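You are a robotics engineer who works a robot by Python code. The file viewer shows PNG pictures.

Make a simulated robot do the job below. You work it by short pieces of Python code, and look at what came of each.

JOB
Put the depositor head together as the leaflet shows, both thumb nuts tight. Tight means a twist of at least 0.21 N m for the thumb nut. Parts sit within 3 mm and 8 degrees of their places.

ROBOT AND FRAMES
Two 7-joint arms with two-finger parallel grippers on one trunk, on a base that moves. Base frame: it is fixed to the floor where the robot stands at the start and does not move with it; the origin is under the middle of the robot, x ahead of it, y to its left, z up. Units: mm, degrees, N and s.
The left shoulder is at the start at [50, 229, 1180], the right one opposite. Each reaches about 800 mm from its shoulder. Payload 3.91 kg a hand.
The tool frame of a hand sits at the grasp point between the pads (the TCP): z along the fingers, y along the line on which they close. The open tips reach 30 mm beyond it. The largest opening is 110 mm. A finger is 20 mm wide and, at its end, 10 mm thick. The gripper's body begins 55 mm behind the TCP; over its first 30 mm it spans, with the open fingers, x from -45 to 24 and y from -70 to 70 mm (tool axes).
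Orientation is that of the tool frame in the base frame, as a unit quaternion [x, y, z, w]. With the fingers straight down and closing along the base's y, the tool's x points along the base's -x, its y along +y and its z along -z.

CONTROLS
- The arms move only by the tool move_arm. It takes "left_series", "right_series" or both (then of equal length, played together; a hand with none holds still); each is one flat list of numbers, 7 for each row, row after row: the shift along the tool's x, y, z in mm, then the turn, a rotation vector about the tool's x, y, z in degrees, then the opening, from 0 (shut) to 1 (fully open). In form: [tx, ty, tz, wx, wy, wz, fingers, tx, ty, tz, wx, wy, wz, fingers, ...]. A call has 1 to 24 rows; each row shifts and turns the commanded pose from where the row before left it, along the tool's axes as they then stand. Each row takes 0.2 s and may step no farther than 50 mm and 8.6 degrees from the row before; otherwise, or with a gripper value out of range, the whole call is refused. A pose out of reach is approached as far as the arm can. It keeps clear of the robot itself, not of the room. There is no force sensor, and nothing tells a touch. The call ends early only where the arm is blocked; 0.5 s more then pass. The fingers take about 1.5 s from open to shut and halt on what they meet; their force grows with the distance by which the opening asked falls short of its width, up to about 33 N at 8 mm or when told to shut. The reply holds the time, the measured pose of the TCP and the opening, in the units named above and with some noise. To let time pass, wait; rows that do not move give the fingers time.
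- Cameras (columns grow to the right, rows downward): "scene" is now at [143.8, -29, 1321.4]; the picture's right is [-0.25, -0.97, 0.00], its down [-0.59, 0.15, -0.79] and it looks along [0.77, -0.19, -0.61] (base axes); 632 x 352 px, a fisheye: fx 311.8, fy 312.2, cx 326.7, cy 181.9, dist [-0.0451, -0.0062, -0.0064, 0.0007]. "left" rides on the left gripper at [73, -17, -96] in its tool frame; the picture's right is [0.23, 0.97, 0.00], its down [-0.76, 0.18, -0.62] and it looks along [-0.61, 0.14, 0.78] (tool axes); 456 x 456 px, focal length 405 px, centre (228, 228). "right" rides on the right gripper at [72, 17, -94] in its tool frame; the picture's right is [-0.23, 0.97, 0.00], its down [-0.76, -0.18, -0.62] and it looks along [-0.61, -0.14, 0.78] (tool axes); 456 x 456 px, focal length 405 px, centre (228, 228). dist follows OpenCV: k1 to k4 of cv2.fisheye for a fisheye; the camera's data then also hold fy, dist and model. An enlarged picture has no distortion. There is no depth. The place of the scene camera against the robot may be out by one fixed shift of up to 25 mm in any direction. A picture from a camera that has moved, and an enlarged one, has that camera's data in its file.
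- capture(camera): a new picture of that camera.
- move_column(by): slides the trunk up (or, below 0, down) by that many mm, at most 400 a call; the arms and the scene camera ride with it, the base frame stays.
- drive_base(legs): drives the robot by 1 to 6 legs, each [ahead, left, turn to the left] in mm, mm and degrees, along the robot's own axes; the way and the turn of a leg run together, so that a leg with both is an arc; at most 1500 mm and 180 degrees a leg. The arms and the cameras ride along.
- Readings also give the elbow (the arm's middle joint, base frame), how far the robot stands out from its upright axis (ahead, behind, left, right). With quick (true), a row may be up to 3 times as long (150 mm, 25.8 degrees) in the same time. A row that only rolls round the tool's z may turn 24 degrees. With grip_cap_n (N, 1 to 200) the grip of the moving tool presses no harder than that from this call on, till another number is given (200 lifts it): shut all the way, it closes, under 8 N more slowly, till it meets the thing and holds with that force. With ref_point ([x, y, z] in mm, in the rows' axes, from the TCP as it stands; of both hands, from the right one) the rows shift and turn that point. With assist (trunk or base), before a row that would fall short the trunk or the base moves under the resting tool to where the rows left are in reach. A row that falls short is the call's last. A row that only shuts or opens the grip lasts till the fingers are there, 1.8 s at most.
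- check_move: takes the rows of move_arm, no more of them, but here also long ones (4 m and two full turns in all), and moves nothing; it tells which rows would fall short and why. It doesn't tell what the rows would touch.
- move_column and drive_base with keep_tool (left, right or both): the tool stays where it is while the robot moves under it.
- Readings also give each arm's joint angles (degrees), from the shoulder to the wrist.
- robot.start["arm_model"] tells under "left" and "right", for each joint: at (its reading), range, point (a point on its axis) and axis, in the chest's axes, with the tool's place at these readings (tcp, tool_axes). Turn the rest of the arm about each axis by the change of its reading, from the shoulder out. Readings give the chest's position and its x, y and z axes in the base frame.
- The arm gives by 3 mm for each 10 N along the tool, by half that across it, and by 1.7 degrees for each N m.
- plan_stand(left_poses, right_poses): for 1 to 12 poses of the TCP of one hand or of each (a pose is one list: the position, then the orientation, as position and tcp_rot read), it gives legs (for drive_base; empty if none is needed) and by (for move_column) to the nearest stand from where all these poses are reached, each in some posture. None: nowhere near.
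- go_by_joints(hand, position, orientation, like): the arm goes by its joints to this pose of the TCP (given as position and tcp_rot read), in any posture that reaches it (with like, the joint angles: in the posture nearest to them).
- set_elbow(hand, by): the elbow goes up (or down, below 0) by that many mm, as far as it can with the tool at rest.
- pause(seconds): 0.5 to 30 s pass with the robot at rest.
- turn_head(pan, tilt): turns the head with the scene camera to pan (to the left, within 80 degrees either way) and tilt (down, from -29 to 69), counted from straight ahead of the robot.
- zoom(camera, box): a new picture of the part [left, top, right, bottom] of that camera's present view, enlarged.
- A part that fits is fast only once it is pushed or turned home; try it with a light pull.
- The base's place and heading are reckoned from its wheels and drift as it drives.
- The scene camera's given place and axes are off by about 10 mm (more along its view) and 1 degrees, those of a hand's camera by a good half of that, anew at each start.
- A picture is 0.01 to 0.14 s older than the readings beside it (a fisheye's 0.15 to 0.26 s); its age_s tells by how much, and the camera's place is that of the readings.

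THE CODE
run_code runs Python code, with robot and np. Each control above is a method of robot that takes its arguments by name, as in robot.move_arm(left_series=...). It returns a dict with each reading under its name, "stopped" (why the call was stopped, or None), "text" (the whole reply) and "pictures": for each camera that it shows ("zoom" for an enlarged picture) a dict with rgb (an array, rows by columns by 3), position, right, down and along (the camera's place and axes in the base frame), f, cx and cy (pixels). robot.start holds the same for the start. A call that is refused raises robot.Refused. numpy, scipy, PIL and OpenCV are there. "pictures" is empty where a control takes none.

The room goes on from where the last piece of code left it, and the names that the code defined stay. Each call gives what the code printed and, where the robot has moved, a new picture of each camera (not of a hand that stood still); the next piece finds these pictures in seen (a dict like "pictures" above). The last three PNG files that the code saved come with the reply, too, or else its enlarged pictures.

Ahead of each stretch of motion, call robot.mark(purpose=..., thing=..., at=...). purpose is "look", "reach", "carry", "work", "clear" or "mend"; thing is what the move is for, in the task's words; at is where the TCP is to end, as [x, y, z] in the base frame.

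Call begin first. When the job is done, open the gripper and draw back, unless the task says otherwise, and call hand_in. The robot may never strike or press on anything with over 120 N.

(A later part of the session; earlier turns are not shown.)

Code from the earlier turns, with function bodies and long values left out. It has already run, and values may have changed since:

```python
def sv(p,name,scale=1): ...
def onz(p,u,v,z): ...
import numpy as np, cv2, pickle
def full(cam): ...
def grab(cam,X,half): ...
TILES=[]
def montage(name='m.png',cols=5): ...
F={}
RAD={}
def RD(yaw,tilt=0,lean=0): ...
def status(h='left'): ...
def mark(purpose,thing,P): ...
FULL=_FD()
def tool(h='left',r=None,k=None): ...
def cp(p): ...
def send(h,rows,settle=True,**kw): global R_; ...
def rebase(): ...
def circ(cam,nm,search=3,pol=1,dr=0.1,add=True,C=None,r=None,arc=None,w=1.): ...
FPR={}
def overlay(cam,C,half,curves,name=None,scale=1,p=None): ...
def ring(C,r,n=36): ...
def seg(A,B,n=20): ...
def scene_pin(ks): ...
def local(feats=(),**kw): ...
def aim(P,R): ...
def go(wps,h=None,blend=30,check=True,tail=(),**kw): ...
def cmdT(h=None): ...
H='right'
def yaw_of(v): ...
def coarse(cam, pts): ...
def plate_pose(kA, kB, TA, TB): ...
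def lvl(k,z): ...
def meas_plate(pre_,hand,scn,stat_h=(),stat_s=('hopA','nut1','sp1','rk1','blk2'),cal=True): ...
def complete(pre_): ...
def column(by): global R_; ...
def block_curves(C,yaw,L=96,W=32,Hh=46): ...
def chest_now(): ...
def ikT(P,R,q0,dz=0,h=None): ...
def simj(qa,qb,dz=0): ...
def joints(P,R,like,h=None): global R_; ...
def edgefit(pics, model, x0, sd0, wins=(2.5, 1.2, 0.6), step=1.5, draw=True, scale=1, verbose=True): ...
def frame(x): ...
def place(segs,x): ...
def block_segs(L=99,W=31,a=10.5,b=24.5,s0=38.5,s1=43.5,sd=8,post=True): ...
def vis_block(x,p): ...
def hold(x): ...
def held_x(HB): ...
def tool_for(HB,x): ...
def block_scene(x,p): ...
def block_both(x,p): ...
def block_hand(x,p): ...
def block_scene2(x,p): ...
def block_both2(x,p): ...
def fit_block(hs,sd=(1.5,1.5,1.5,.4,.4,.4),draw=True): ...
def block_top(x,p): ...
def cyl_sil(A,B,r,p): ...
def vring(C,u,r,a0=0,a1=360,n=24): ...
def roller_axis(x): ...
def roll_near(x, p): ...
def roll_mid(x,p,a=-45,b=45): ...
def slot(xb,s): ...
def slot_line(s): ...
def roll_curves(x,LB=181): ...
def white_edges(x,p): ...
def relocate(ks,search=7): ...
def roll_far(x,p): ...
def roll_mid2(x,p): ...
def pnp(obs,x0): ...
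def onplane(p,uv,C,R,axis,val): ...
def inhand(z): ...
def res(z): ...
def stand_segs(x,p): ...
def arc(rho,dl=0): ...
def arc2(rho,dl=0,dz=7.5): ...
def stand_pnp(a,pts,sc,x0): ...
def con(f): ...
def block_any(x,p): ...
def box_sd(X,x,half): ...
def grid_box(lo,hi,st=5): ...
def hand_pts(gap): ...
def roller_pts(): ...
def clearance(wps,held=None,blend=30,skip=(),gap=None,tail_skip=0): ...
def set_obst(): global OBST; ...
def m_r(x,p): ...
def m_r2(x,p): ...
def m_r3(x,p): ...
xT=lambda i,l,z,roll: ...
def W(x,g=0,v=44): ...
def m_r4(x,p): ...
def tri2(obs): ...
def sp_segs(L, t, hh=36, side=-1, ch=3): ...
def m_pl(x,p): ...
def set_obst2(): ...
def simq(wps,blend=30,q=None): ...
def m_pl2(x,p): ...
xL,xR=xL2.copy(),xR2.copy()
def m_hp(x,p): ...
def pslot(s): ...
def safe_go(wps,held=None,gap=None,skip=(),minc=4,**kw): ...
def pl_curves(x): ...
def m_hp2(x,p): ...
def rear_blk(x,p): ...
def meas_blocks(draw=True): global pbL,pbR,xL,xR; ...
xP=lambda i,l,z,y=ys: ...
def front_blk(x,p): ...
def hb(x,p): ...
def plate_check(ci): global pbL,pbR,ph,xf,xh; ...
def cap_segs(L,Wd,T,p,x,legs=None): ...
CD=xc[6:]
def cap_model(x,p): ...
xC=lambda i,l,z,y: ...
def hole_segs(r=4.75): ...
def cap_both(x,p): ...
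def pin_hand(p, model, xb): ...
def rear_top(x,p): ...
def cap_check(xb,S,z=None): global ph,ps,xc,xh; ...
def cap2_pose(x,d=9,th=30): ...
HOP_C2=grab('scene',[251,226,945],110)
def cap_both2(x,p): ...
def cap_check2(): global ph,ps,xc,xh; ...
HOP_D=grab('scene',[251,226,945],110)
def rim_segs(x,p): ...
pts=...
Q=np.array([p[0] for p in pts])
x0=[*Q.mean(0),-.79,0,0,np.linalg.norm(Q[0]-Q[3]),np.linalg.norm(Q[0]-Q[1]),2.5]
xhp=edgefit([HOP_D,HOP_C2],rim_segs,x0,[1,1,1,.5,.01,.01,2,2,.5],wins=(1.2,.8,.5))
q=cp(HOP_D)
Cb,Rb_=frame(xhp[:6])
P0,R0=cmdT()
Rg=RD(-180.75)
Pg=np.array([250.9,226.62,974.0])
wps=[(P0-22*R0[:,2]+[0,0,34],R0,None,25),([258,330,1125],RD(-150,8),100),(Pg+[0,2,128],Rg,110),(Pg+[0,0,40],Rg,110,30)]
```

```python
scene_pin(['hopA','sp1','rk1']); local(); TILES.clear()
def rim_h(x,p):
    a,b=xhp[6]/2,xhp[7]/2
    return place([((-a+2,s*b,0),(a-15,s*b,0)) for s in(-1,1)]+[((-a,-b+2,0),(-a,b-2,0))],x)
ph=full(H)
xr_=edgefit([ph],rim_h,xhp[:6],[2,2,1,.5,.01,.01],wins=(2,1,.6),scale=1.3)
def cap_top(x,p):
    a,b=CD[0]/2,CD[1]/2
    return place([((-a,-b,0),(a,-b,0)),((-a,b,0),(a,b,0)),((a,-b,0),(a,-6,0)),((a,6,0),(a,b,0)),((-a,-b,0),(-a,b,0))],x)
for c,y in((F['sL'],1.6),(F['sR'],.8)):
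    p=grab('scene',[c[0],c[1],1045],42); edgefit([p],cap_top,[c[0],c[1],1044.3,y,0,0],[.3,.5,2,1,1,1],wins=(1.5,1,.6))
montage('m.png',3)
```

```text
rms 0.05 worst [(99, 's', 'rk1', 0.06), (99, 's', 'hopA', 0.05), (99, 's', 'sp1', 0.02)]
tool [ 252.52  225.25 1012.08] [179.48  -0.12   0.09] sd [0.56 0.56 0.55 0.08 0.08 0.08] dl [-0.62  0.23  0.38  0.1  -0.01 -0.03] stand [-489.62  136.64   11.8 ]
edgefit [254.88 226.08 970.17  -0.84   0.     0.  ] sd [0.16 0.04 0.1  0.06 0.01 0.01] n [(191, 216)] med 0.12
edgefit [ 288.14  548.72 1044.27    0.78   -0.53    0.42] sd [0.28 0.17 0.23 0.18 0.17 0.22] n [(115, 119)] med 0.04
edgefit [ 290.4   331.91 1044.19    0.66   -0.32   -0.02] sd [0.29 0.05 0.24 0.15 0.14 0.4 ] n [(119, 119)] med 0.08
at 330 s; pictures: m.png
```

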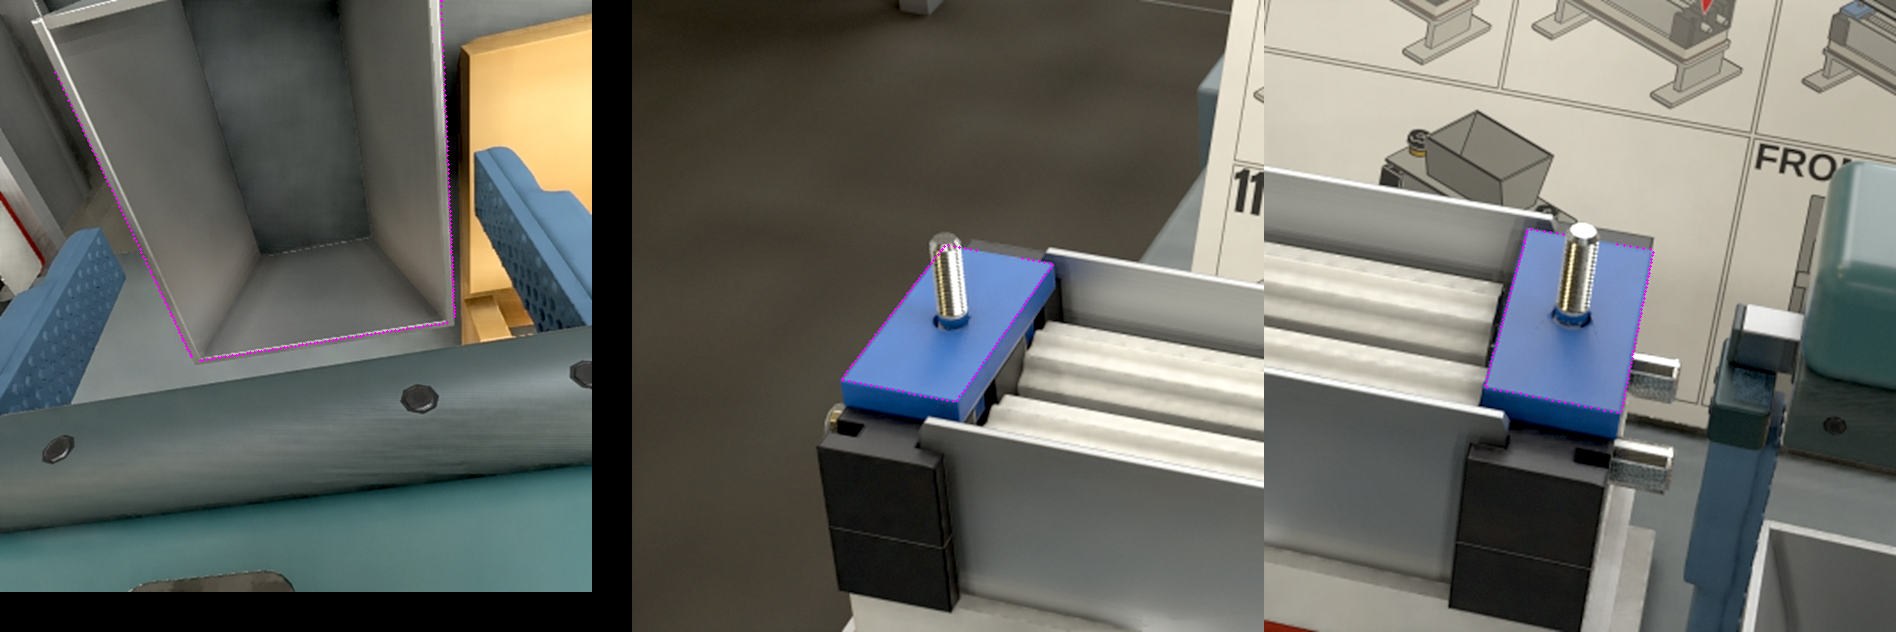

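```python
P,R=aim([251.3,226.3,977.0],RD(-180.78))
go([(P+[0,0,25],R,110,10),(P,R,110,14)],blend=3,tail=[0])
scene_pin(['hopA','sp1','rk1']); local(); TILES.clear()
ps=grab('scene',[251,226,945],110); overlay(None,None,None,[np.concatenate([seg(*s,n=10) for s in rim_segs(xhp,ps)])],p=ps,scale=1.4,name='m.png')
```

```text
ep 100 5 rows; meas-cmd [-1.16 -1.08 -0.34] [ 0.11  0.16 -0.09]
t 332.9 at [248.52 226.59 978.58] ypr [179.13  -0.16   0.11] gap 103.4 q [ 78.  90. -94. 115. -97.  74.  76.] chest z 1255.4 stopped None
rms 0.07 worst [(100, 's', 'rk1', 0.09), (100, 's', 'hopA', 0.09), (100, 's', 'sp1', 0.0)]
tool [248.61 226.68 978.53] [179.1   -0.12   0.1 ] sd [0.56 0.56 0.55 0.08 0.08 0.08] dl [-0.15 -0.27 -0.07  0.   -0.01  0.05] stand [-489.62  136.64   11.8 ]
at 333 s; pictures: scene, right, m.png
```

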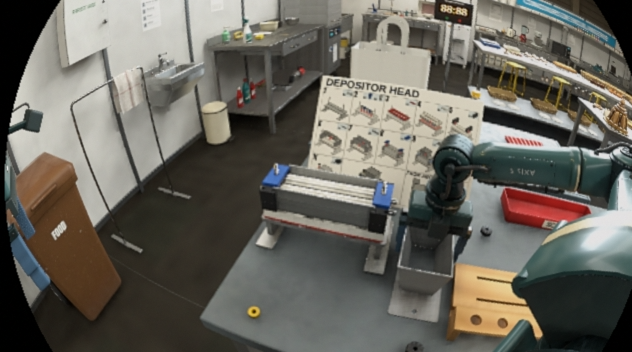

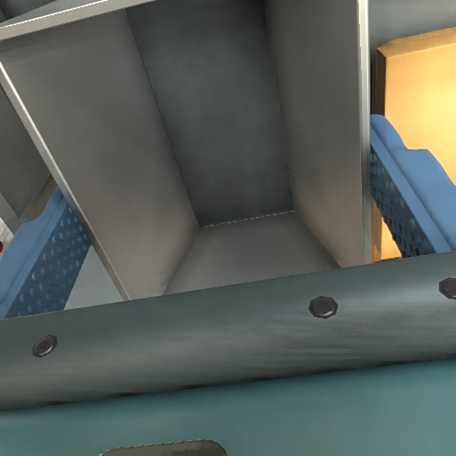

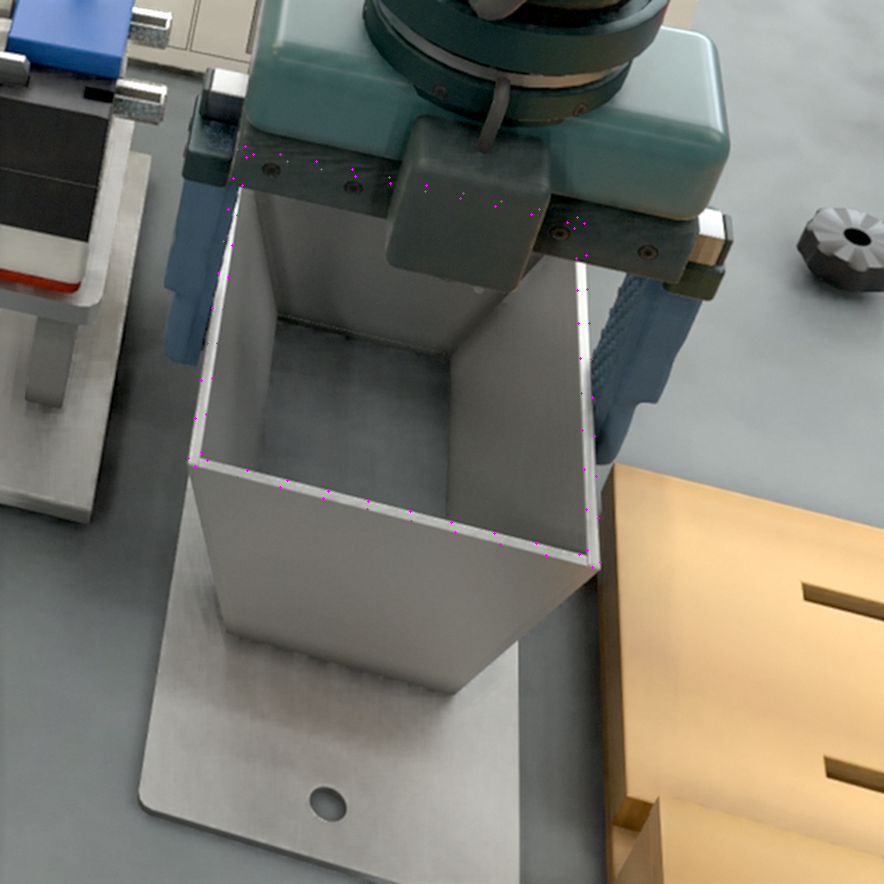

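```python
Hc=(F['hopA']+F['hopB'])/2; hy=yaw_of(F['hopB']-F['hopA']); print(Hc,hy,np.linalg.norm(F['hopB']-F['hopA']))
HB=hold([*Hc,hy,0,0]); print(HB[0])
mark('carry','hopper',[289.4,440,1123])
column(88)
scene_pin(['sp1','rk1','rk2']); local(); TILES.clear()
xh=held_x(HB); print(xh)
def hop_curves(x):
    C,R=frame(x); 
    return [np.concatenate([seg(*s,n=14) for s in rim_segs([*(C+R@[.45,0,66.2]),*x[3:6],*xhp[6:]],None)]),np.concatenate([seg(*s,n=25) for s in place([((-124,s*48,0),(124,s*48,0)) for s in(-1,1)]+[((s*124,-48,0),(s*124,48,0)) for s in(-1,1)],x)]),np.concatenate([ring(C+R@[s*108,0,0],4.75) for s in(-1,1)])]
overlay('scene',xh[:3]+[-20,0,25],115,hop_curves(xh),scale=1.4,name='m.png')
```

```text
[250.77 226.65 903.05] -0.7896156352950319 216.01145918527376
[ 2.32  0.13 75.48]
column stopped None []
t 334.4 at [ 249.64  226.72 1004.72] ypr [179.12  -0.15   0.11] gap 103.4 q [ 76.  90. -93. 115. -97.  74.  76.] chest z 1281.6 stopped None
meas-cmd [ -0.04  -0.95 -62.19]
rms 0.03 worst [(101, 's', 'rk1', 0.05), (101, 's', 'sp1', 0.03), (101, 's', 'rk2', 0.02)]
tool [ 249.71  226.76 1004.68] [179.09  -0.11   0.1 ] sd [0.56 0.56 0.55 0.08 0.08 0.08] dl [ 0.04 -0.01  0.08 -0.01 -0.02  0.04] stand [-489.62  136.64   11.8 ]
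[251.89 226.73 929.19  -0.8   -0.01  -0.01]
at 334 s; pictures: scene, right, left, m.png
```

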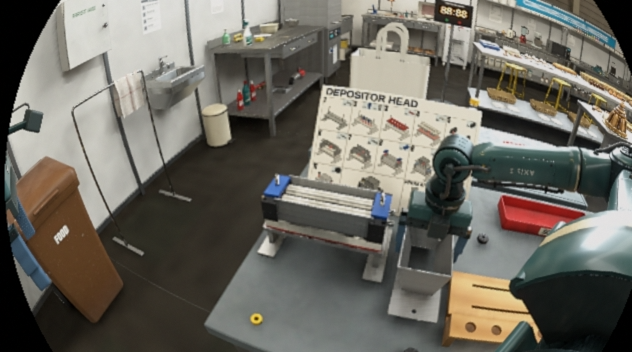

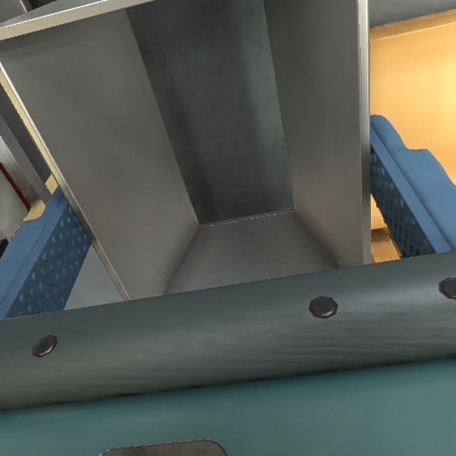

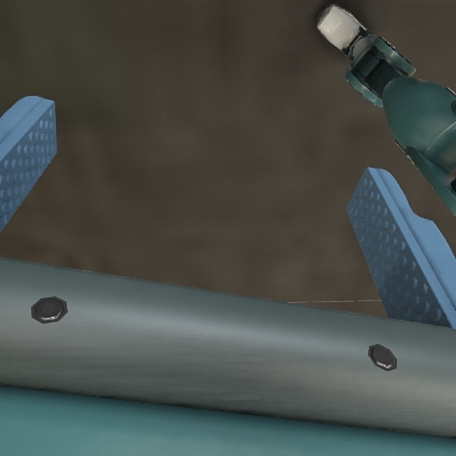

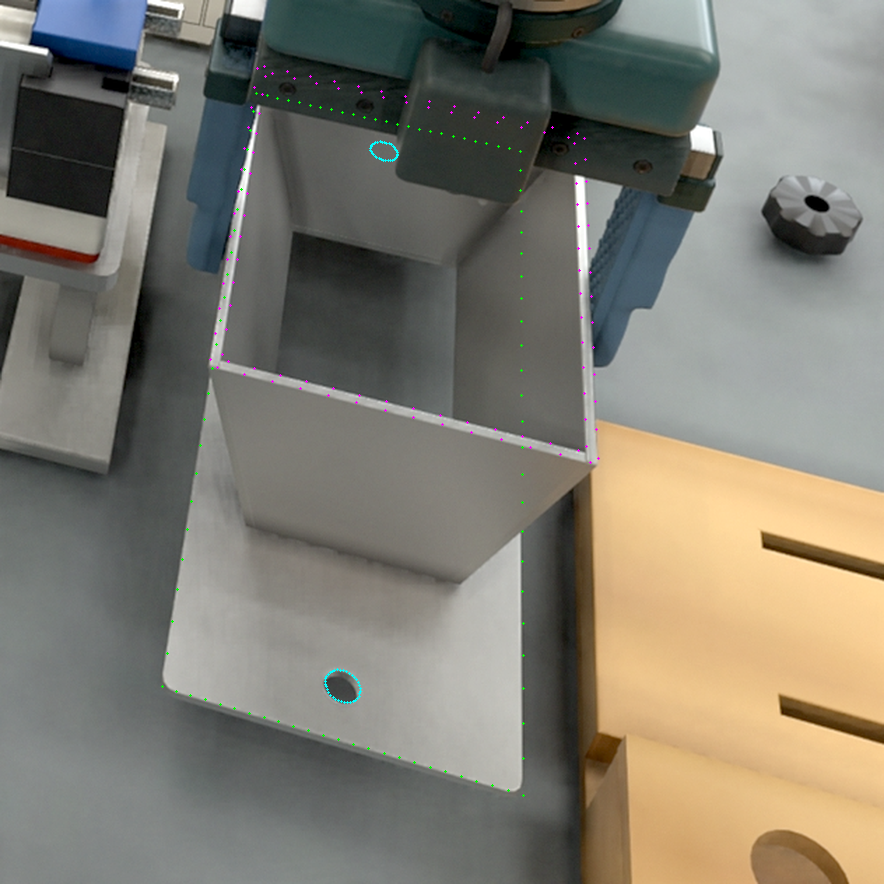

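```python
rebase(); del OBST['hopper']
HPP=np.concatenate([grid_box([-124,-48,-3],[124,48,0],4),grid_box([-65,-52,50],[65,52,66],8)])
SC=(F['sL']+F['sR'])/2; sy=yaw_of(F['sL']-F['sR']); print(SC,sy)
wps=[W(xC(258,226,1094,2),0,35),W(xC(SC[0],SC[1],1096,sy)),W(xC(SC[0],SC[1],1081,sy),0,10)]
simq(wps)
safe_go(wps,held=HPP,gap=104,minc=5,blend=35)
scene_pin(['sp1','rk1','rk2']); local(); TILES.clear()
xh=held_x(HB); print(xh)
overlay('scene',xh[:3],150,hop_curves(xh)+[ring(F['sL'],3),ring(F['sR'],3)],scale=1.6,name='m.png')
```

```text
[ 289.39  439.95 1069.81] 90.56032716205901
[ 250.  227. 1026.] [ 77.  91. -90. 116. -95.  78.  75.] 0.0
[ 252.  226. 1060.] [ 80.  92. -86. 117. -92.  84.  74.] 0.0
[ 253.  226. 1095.] [ 82.  93. -81. 117. -89.  90.  73.] 0.0
[ 254.  226. 1130.] [ 84.  92. -77. 116. -86.  96.  73.] 0.0
[ 257.  234. 1162.] [ 86.  89. -72. 114. -84. 102.  73.] 0.0
[ 259.  246. 1169.] [ 86.  87. -72. 112. -84. 104.  66.] 0.0
[ 262.  264. 1170.] [ 87.  83. -72. 110. -85. 104.  60.] 0.0
[ 265.  283. 1170.] [ 87.  79. -73. 108. -86. 104.  53.] 0.0
[ 268.  302. 1170.] [ 88.  76. -73. 105. -86. 104.  46.] 0.0
[ 271.  321. 1170.] [ 89.  72. -74. 103. -87. 104.  39.] 0.0
[ 274.  340. 1171.] [ 90.  69. -76. 100. -87. 104.  31.] 0.0
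[ 277.  359. 1171.] [ 91.  65. -77.  97. -88. 104.  24.] 0.0
[ 280.  378. 1171.] [ 92.  62. -78.  93. -88. 103.  16.] 0.0
[ 283.  397. 1171.] [ 93.  58. -80.  90. -88. 103.   8.] 0.0
[ 286.  416. 1171.] [ 94.  55. -81.  86. -89. 102.  -1.] 0.0
[ 289.  435. 1171.] [ 95.  51. -83.  82. -89. 101.  -9.] 0.0
[ 289.  438. 1161.] [ 94.  51. -83.  82. -89. 100. -10.] 0.0
[ 289.  438. 1156.] [ 94.  51. -83.  82. -89. 100. -10.] 0.0
clearance (mm,row of 18): [(('held', 'studR'), (8.0, 18.0)), (('held', 'studL'), (8.0, 18.0)), (('hand', 'axles'), (9.1, 0.8)), (('hand', 'stack'), (19.5, 0.2)), (('held', 'rack'), (21.3, 0.2)), (('held', 'rack2'), (21.9, 1.0)), (('hand', 'capR'), (22.3, 0.2)), (('held', 'axles'), (22.3, 1.7))]
ep 102 18 rows; meas-cmd [-0.18  0.75  0.54] [-0.2   0.09 -0.1 ]
t 339.0 at [ 289.24  438.54 1157.02] ypr [-89.65  -0.32   0.2 ] gap 103.4 q [ 90.  51. -79.  82. -91. 102. -10.] chest z 1281.4 stopped None
rms 0.02 worst [(102, 's', 'rk2', 0.03), (102, 's', 'sp1', 0.02), (102, 's', 'rk1', 0.02)]
tool [ 289.22  438.64 1156.91] [-89.69  -0.27   0.18] sd [0.56 0.56 0.55 0.08 0.08 0.08] dl [-0.16 -0.18  0.61 -0.01 -0.04 -0.04] stand [-489.62  136.64   11.8 ]
[ 289.11  440.61 1081.43   90.41    0.15    0.07]
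at 339 s; pictures: scene, right, m.png
```

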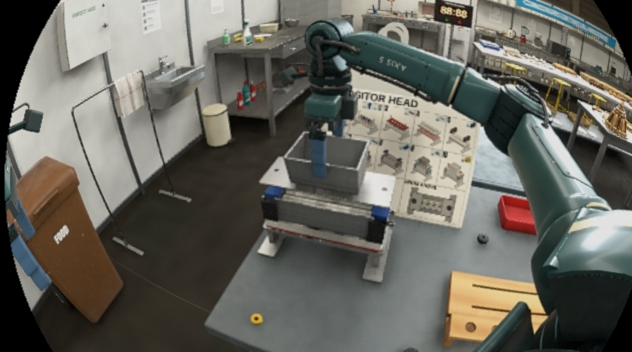

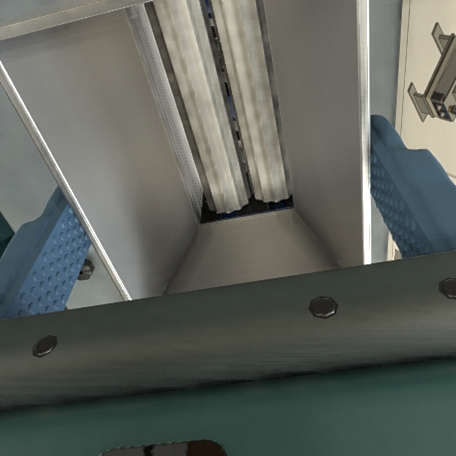

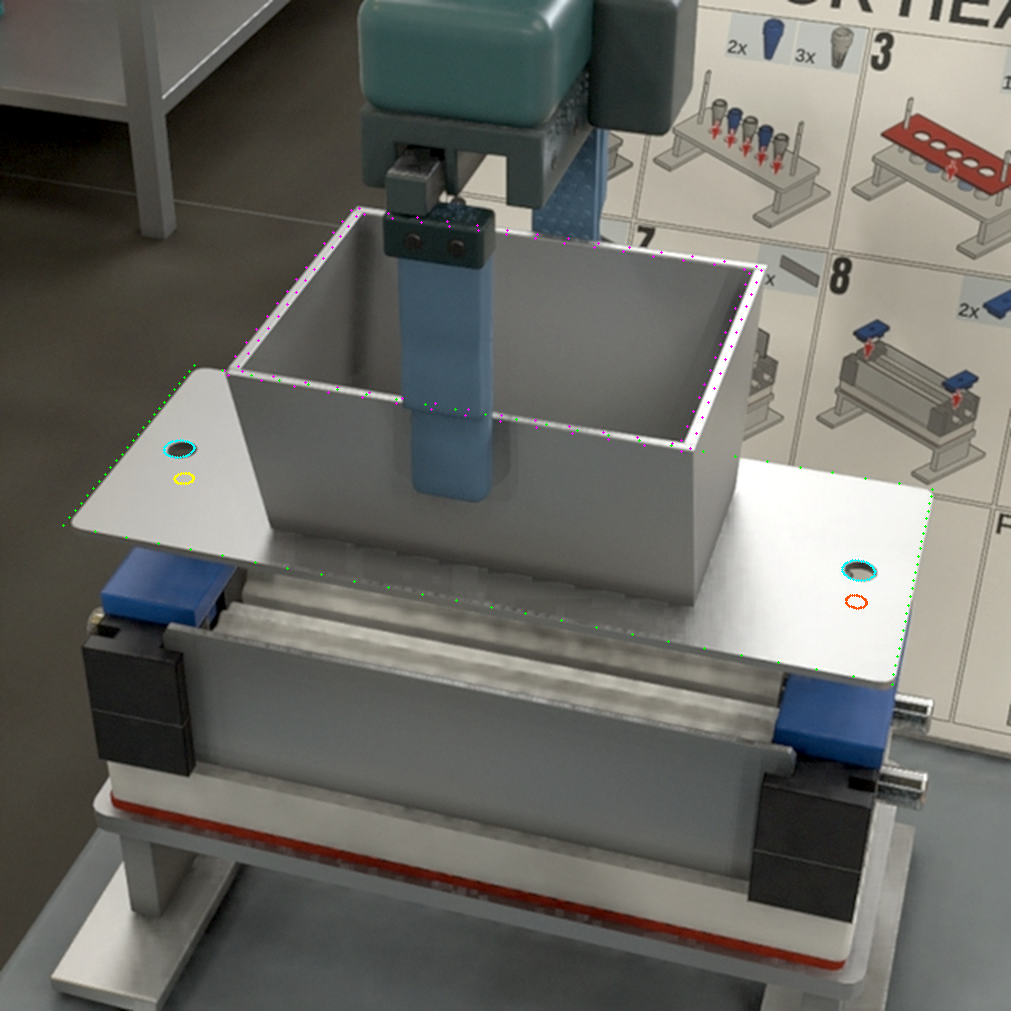

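```python
def hop_check():
    global xh,hl,hr
    xh=held_x(HB); C,R=frame(xh); TILES.clear(); print('kin',xh,(C+R@[108,0,0]).round(2),(C+R@[-108,0,0]).round(2))
    hl=circ('scene','hopB',C=C+R@[108,0,0],r=4.75,search=2,dr=.05,add=False); hr=circ('scene','hopA',C=C+R@[-108,0,0],r=4.75,search=2,dr=.05,add=False)
    print('studs',F['sL'],F['sR'])
hop_check()
for xb,c in((xL,548),(xR,332)):
    pb=grab('scene',[270,c,1025],50); print(edgefit([pb],front_blk,xb,[1,1,.02,.05,.02,.02],wins=(1,.6),draw=False,verbose=False)[:2])
Cm,_=slot_line(0)
overlay(H,[289,400,1020],60,[seg([Cm[0]+.012*100,340,1020],[Cm[0]-.012*60,500,1020],40)],scale=1.4)
montage('m.png',3)
```

```text
kin [ 289.11  440.61 1081.43   90.41    0.15    0.07] [ 288.33  548.61 1081.14] [ 289.89  332.61 1081.71]
scene hopB [ 288.12  547.55 1081.14] d [-0.2  -1.05] r 4.65
scene hopA [ 289.77  331.99 1081.71] d [-0.12 -0.63] r 4.79
studs [ 288.34  547.91 1069.8 ] [ 290.45  331.99 1069.81]
[287.55 548.73]
[290.3  332.38]
at 339 s; pictures: m.png
```

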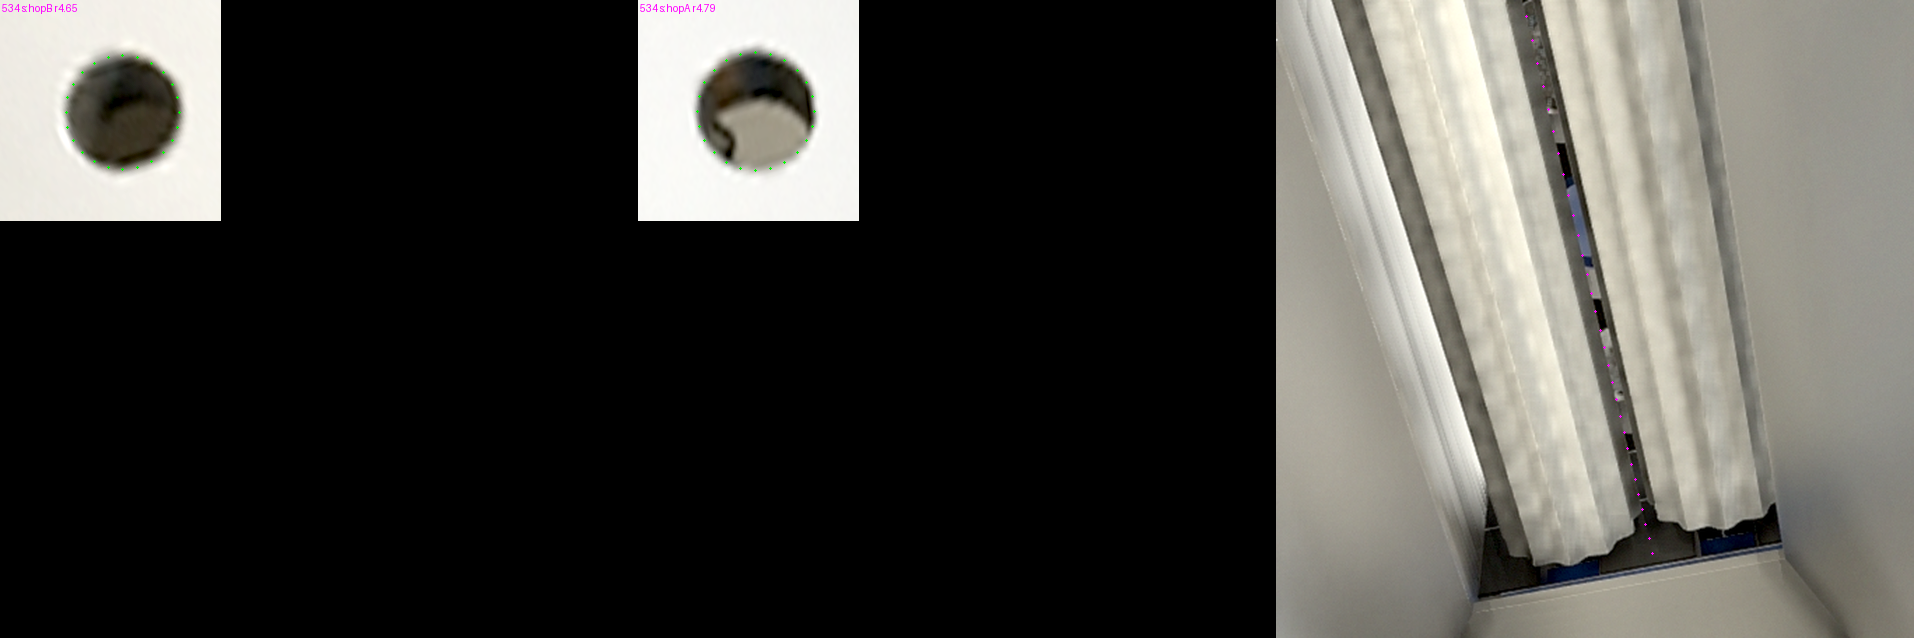

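```python
HB=hold([288.95,439.8,1081.4,90.44,0.15,0.07])
P1,R1=aim(*tool_for(HB,xC(SC[0],SC[1]+.1,1076,sy))); P2,R2=aim(*tool_for(HB,xC(SC[0],SC[1]+.1,1064,sy)))
go([(P1,R1,0,5),(P2,R2,0,5)],blend=1)
scene_pin(['sp1','rk1','rk2']); local(); xh=held_x(HB); print(xh); TILES.clear()
for s in('sL','sR'): overlay('scene',F[s]-[0,0,8],30,hop_curves(xh)[1:],scale=1.4)
montage('m.png')
```

```text
ep 103 5 rows; meas-cmd [ 0.06 -0.83  0.61] [-0.15  0.09 -0.08]
t 340.9 at [ 289.84  437.   1139.69] ypr [-89.66  -0.27   0.2 ] gap 103.4 q [ 88.  51. -79.  82. -92. 100. -10.] chest z 1281.4 stopped None
rms 0.02 worst [(103, 's', 'rk1', 0.02), (103, 's', 'sp1', 0.02), (103, 's', 'rk2', 0.01)]
tool [ 289.81  437.06 1139.67] [-89.7   -0.21   0.19] sd [0.56 0.56 0.55 0.08 0.08 0.08] dl [-0.02 -0.26 -0.13  0.05 -0.04 -0.05] stand [-489.62  136.64   11.8 ]
[ 289.52  438.29 1064.16   90.43    0.09    0.08]
at 341 s; pictures: scene, right, m.png
```

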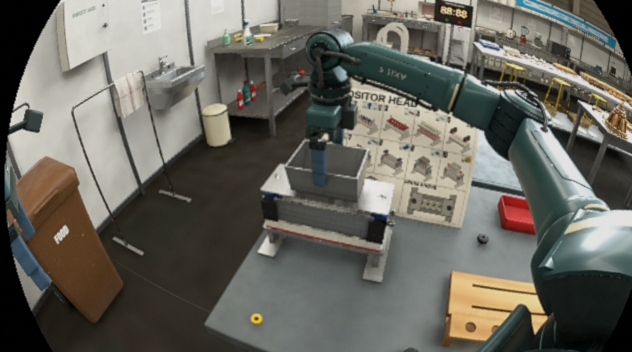

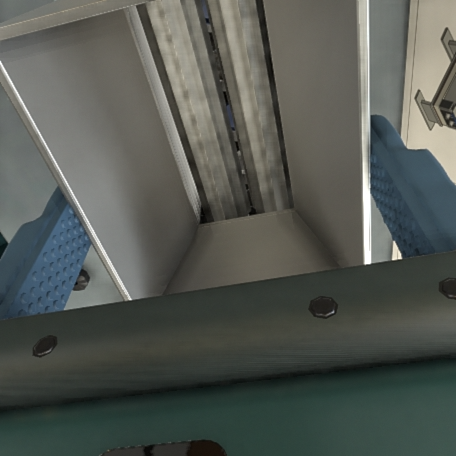

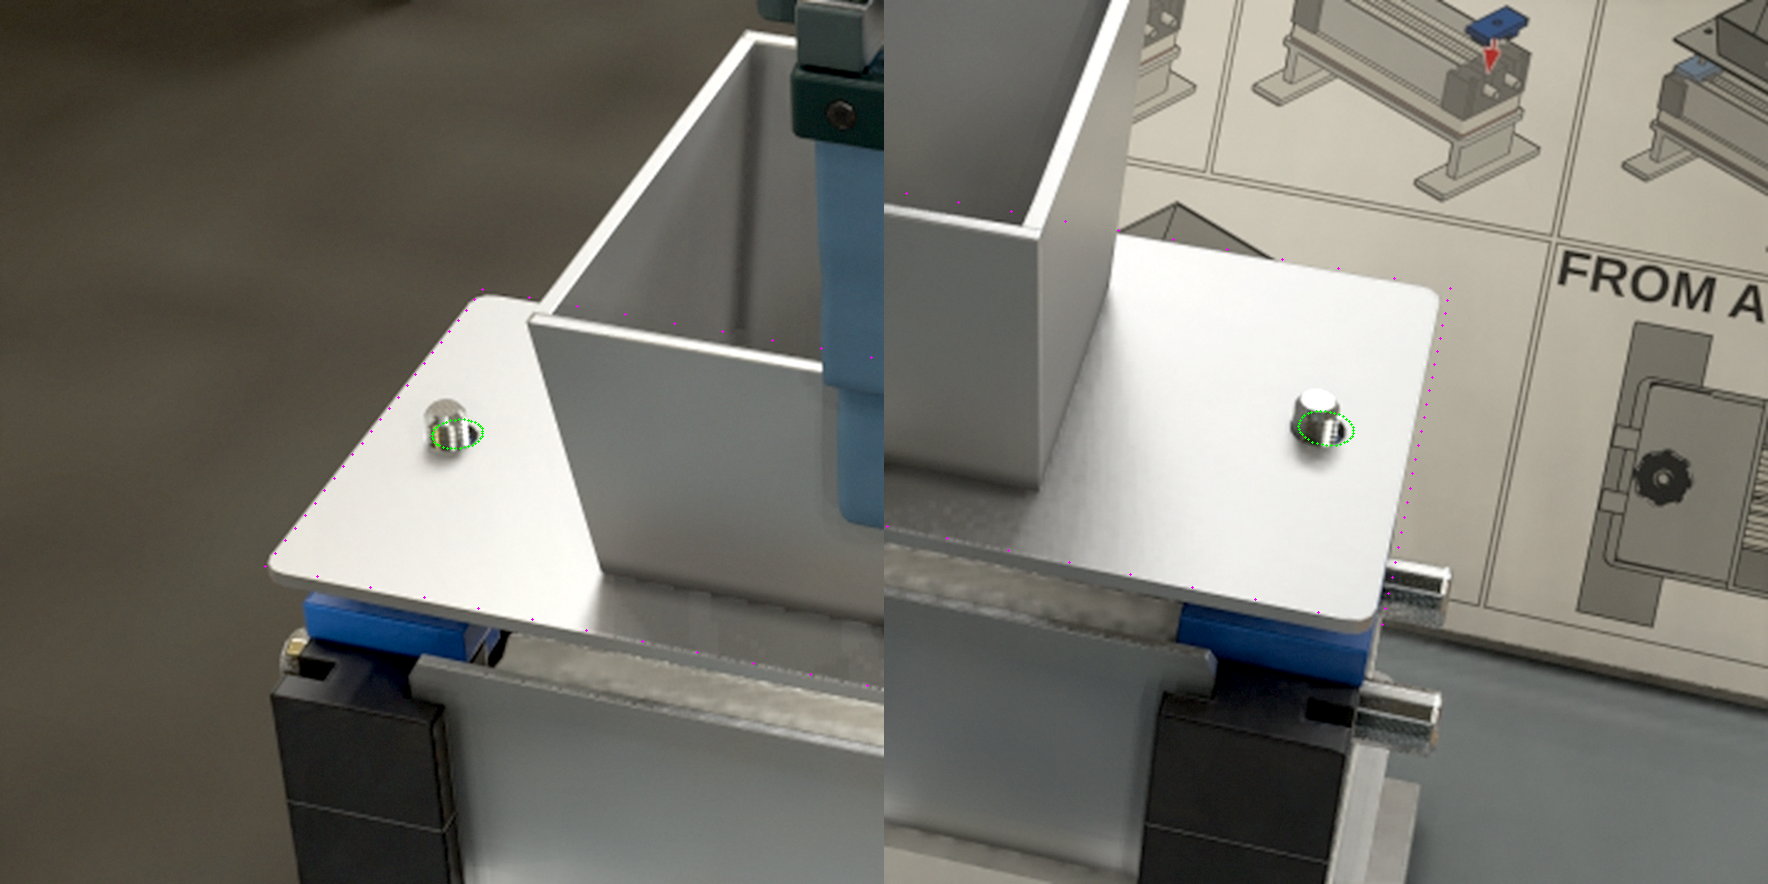

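```python
P0,R0=cmdT()
go([(P0+[-.2,1.0,-3],R0,0,5),(P0+[-.2,1.0,-17.0],R0,0,7)],blend=1)
scene_pin(['sp1','rk1','rk2']); local(); xh=held_x(HB); print(xh)
mark('clear','hopper',P0+[0,0,25])
send(H,[[0]*6+[1.]]); status(H)
scene_pin(['sp1','rk1','rk2']); local(); TILES.clear()
xs=[SC[0],SC[1],1047.3,sy,0,0]
for s in('sL','sR'): overlay('scene',F[s]-[0,0,18],30,hop_curves(xs)[1:],scale=1.4)
montage('m.png')
```

```text
ep 104 4 rows; meas-cmd [-1.08  0.46  0.77] [-0.08  0.05  0.14]
t 342.7 at [ 288.5   439.3  1122.85] ypr [-89.44  -0.2    0.16] gap 103.4 q [ 87.  52. -80.  83. -93.  98. -10.] chest z 1281.5 stopped None
rms 0.03 worst [(104, 's', 'rk1', 0.04), (104, 's', 'sp1', 0.04), (104, 's', 'rk2', 0.01)]
tool [ 288.53  439.37 1122.79] [-89.46  -0.15   0.13] sd [0.56 0.56 0.55 0.08 0.08 0.08] dl [-0.7   0.06  0.29  0.03 -0.02  0.03] stand [-489.62  136.64   11.8 ]
[ 288.3   440.68 1047.28   90.68    0.03    0.03]
t 343.7 at [ 288.54  437.64 1121.55] ypr [-89.39  -0.23   0.13] gap 110.0 q [ 87.  52. -80.  83. -93.  98. -10.] chest z 1281.5 stopped None
rms 0.03 worst [(105, 's', 'rk1', 0.04), (105, 's', 'sp1', 0.03), (105, 's', 'rk2', 0.01)]
tool [ 288.44  437.71 1121.46] [-89.41  -0.2    0.12] sd [0.56 0.56 0.55 0.08 0.08 0.08] dl [ 0.27  0.36  0.46 -0.03 -0.03  0.08] stand [-489.62  136.64   11.8 ]
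at 344 s; pictures: scene, right, m.png
```

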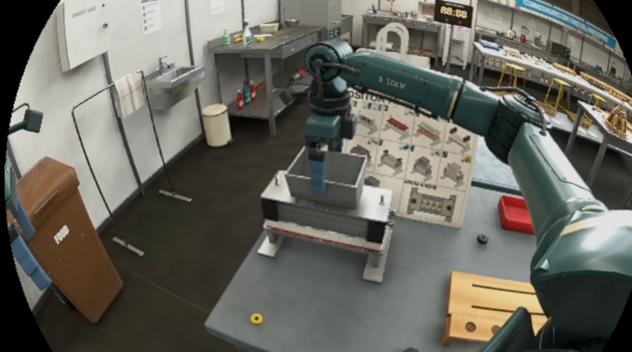

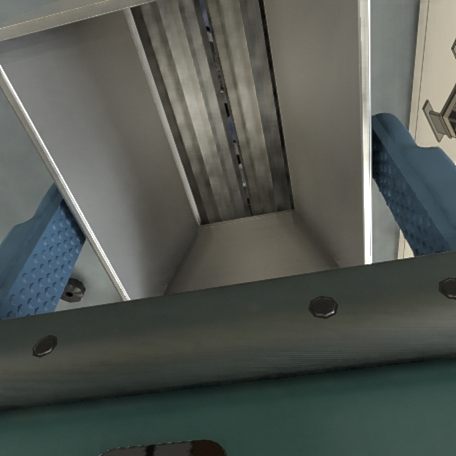

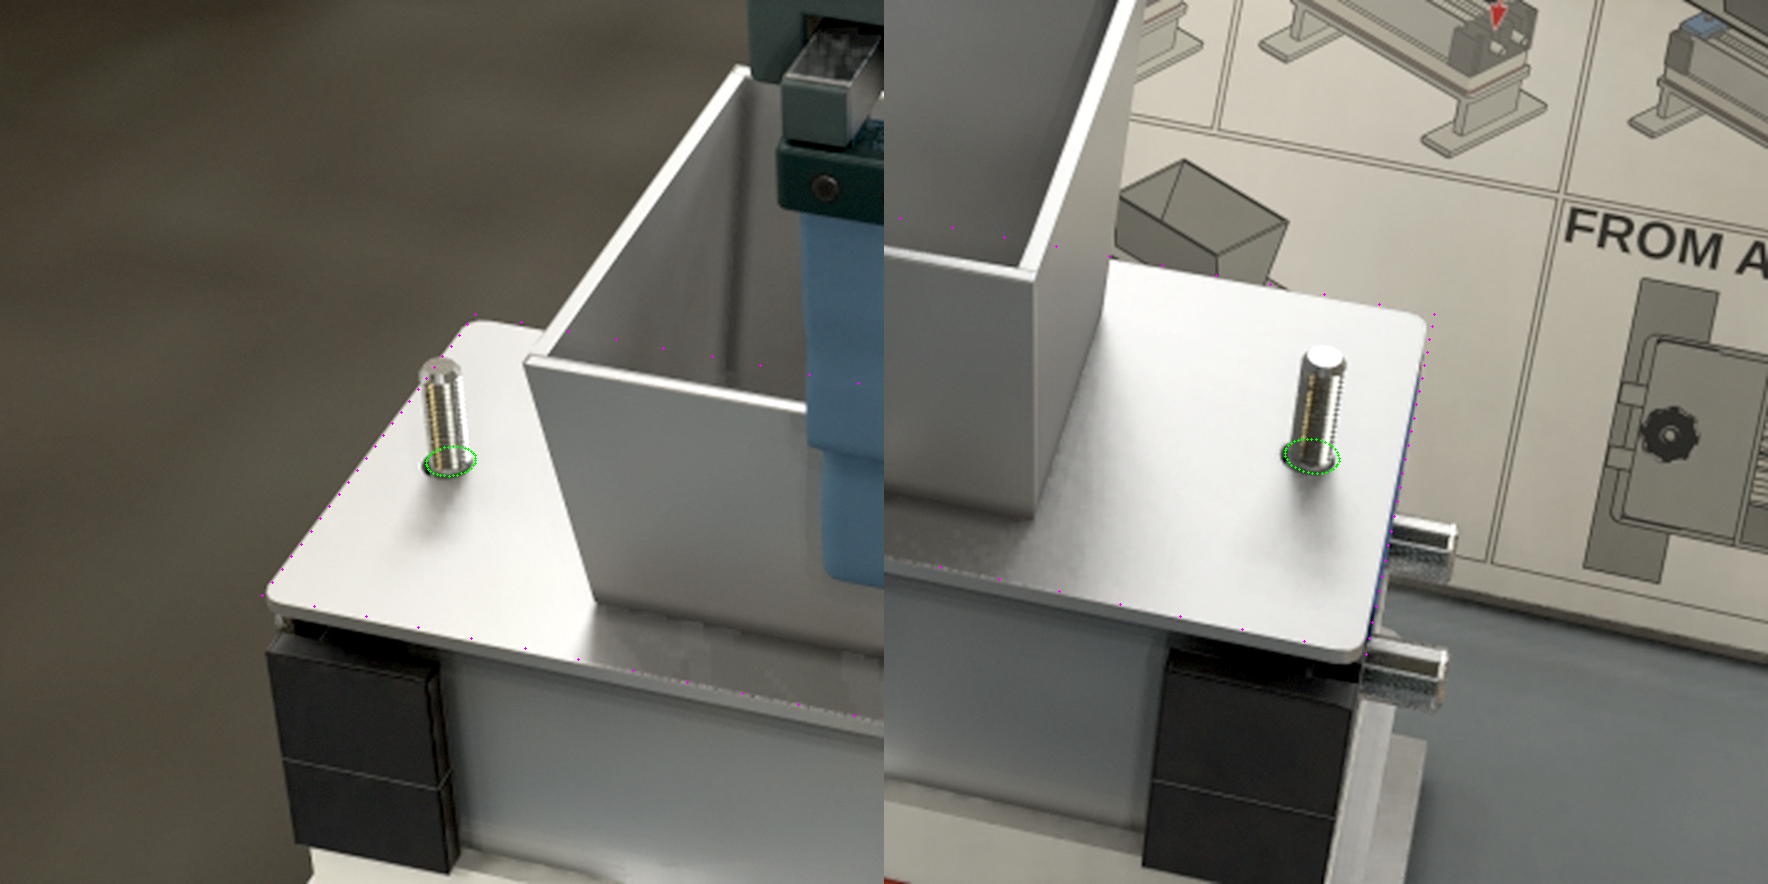

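```python
OBST['hopperUp']=([SC[0],SC[1],1080.4,sy,0,0],[65,51.8,33.1]); OBST['flange']=([SC[0],SC[1],1045.8,sy,0,0],[124,48,1.5])
P0,R0=cmdT(); Rg=RD(-142); sp=F['sp1']
wps=[(P0+[.7,0,46],R0,110,22),([170,470,1160],RD(-105),80),([sp[0]+8,sp[1],1020],Rg,42),([sp[0],sp[1],955],Rg,42,28)]
simq(wps)
mark('reach','yellow spacer',[sp[0],sp[1],931])
safe_go(wps,minc=2,blend=18)
sv(FULL[H],'h.png',1.2)
```

```text
[ 290.  439. 1135.] [ 87.  51. -78.  82. -93. 100. -10.] 0.0
[ 289.  439. 1156.] [ 89.  51. -77.  82. -92. 102. -10.] 0.0
[ 262.  446. 1166.] [ 89.  50. -76.  86. -91. 104.  -1.] 0.0
[ 221.  457. 1163.] [ 89.  49. -76.  93. -90. 104.  12.] 0.0
[ 181.  467. 1158.] [ 90.  47. -77.  98. -88. 102.  25.] 0.0
[ 153.  476. 1137.] [ 88.  45. -79. 101. -89.  99.  37.] 0.0
[ 131.  483. 1109.] [ 86.  43. -81. 104. -92.  96.  49.] 0.0
[ 108.  491. 1080.] [ 83.  40. -83. 105. -95.  94.  60.] 0.0
[  86.  498. 1051.] [ 80.  37. -85. 105. -98.  91.  71.] 0.0
[  67.  505. 1021.] [  77.   34.  -87.  105. -102.   89.   81.] 0.0
[ 59. 506. 995.] [  74.   33.  -88.  104. -105.   86.   83.] 0.0
[ 56. 506. 968.] [  73.   32.  -92.  102. -106.   82.   83.] 0.0
[ 54. 506. 955.] [  73.   32.  -94.  101. -107.   81.   83.] 0.0
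clearance (mm,row of 13): [(('hand', 'hopperUp'), (2.9, 1.2))]
ep 106 13 rows; meas-cmd [-2.01  0.49  0.82] [-0.24 -0.18  0.27]
t 347.2 at [ 52.41 506.86 955.82] ypr [-141.73   -0.01   -0.3 ] gap 42.8 q [  70.   32.  -91.  102. -109.   83.   83.] chest z 1284.2 stopped None
at 347 s; pictures: scene, right, h.png
```

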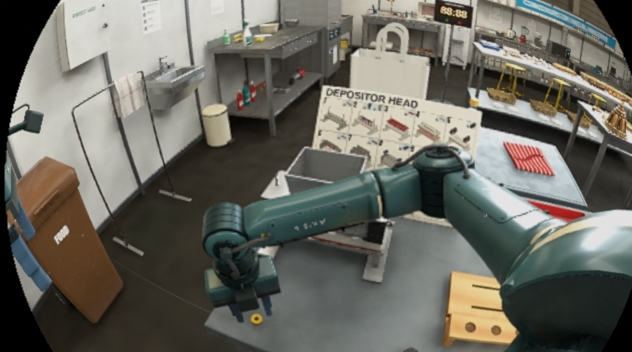

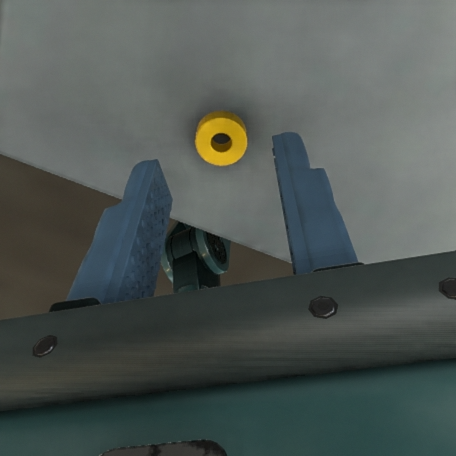

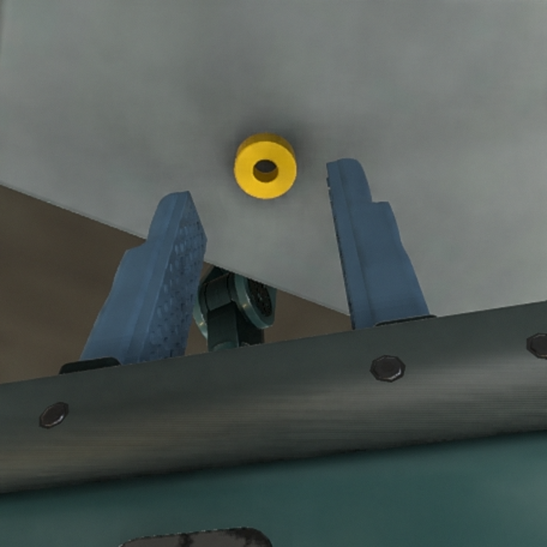

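```python
TILES.clear()
scene_pin(['sp1']); circ(H,'sp1',search=2.5,dr=.06,pol=1); local()
c2=circ(H,'sp1',search=2,dr=.08,pol=0,r=11,add=False)
P,R=aim([sp[0],sp[1],931.8],Rg)
go([(P,R,36,12)],tail=[0])
ph=grab(H,sp,22); TILES.clear()
c=circ(H,'sp1',search=4,dr=.06,pol=1,add=False); cs=circ('scene','sp1',search=4,dr=.06,pol=1,add=False)
P,R=tool(); print(R.T@(c-P)); montage('m.png')
```

```text
right sp1 [ 55.57 507.54 908.62] d [1.15 1.17] r 4.53
rms 0.03 worst [(106, 'r', 'sp1', 0.04), (106, 's', 'sp1', 0.0)]
tool [ 51.53 505.87 956.44] [-141.77    0.02   -0.35] sd [0.26 0.12 0.5  0.08 0.08 0.08] dl [-1.9  -1.19  0.64 -0.08 -0.12 -0.03] stand [-489.62  136.64   11.8 ]
right sp1 [ 54.52 506.44 908.62] d [0.1  0.07] r 10.93
ep 107 4 rows; meas-cmd [-0.56 -0.42  0.72] [-0.07 -0.12  0.17]
t 349.4 at [ 56.75 506.46 931.08] ypr [-141.83    0.05   -0.13] gap 20.9 q [  68.   31.  -92.   99. -111.   80.   81.] chest z 1284.2 stopped None
right sp1 [ 56.57 505.84 908.62] d [ 2.14 -0.54] r 4.52
scene sp1 [ 55.49 505.03 908.62] d [ 1.07 -1.34] r 4.51
[-0.55  0.33 22.47]
at 349 s; pictures: scene, right, m.png
```

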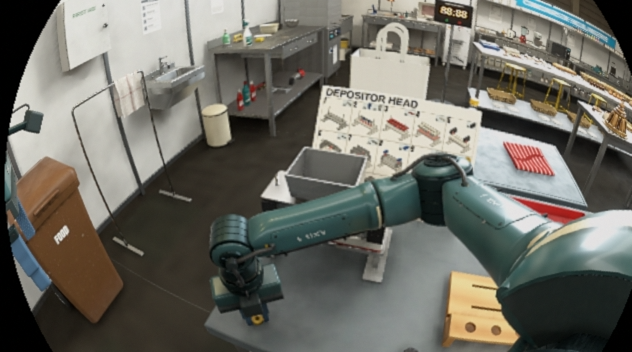

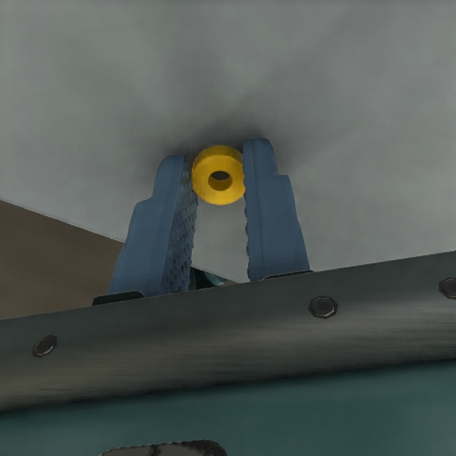

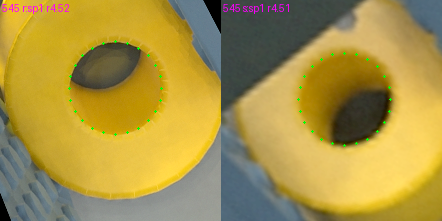

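```python
F['@s']=R.T@(c-P); RAD['@s']=4.5; FPR['@s']=[1.5,.5,1.5]
HB=(F['@s'].copy(),np.diag([1,-1,-1.])); SPP=grid_box([-11,-11,-8.5],[11,11,0],3)
def WS(X,yaw,g=0,v=44): R=RD(yaw); return (np.array(X,float)-R@HB[0],R,g,v)
S=F['sL']; P0,R0=cmdT()
wps=[(P0+[4,1,50],R0,0,35),WS([190,535,1095],-146),WS([S[0]-12,S[1]-2,1100],-148),WS([S[0],S[1],1083.5],-148,0,12)]
mark('carry','yellow spacer',[S[0],S[1],1078])
safe_go(wps,held=SPP,gap=22,skip=('table',),minc=4)
scene_pin(['rk1','rk2']); TILES.clear()
for cam in(H,'scene'): circ(cam,'@s',search=2.5,dr=.06,pol=1)
overlay(H,S,25,[ring(S,3),ring(lvl('sL',1047.3),4.75)],scale=1.6); overlay('scene',S,25,[ring(S,3),ring(lvl('sL',1047.3),4.75)],scale=1.15)
montage('m.png',2)
```

```text
clearance (mm,row of 11): [(('held', 'studL'), (5.0, 11.0)), (('hand', 'studL'), (8.0, 11.0)), (('hand', 'hopperUp'), (9.0, 7.5)), (('held', 'hopperUp'), (21.5, 7.7))]
ep 108 11 rows; meas-cmd [-1.72  0.32  1.36] [ 0.08 -0.18  0.31]
t 352.6 at [ 286.92  548.81 1107.33] ypr [-147.69    0.19   -0.03] gap 20.9 q [ 87.  30. -81.  57. -96.  95.  44.] chest z 1284.2 stopped None
right @s [ 287.06  548.35 1084.86] d [0.37 0.08] r 4.80
scene @s [ 284.88  546.91 1084.86] d [-1.82 -1.35] r 4.42
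at 353 s; pictures: scene, right, m.png
```

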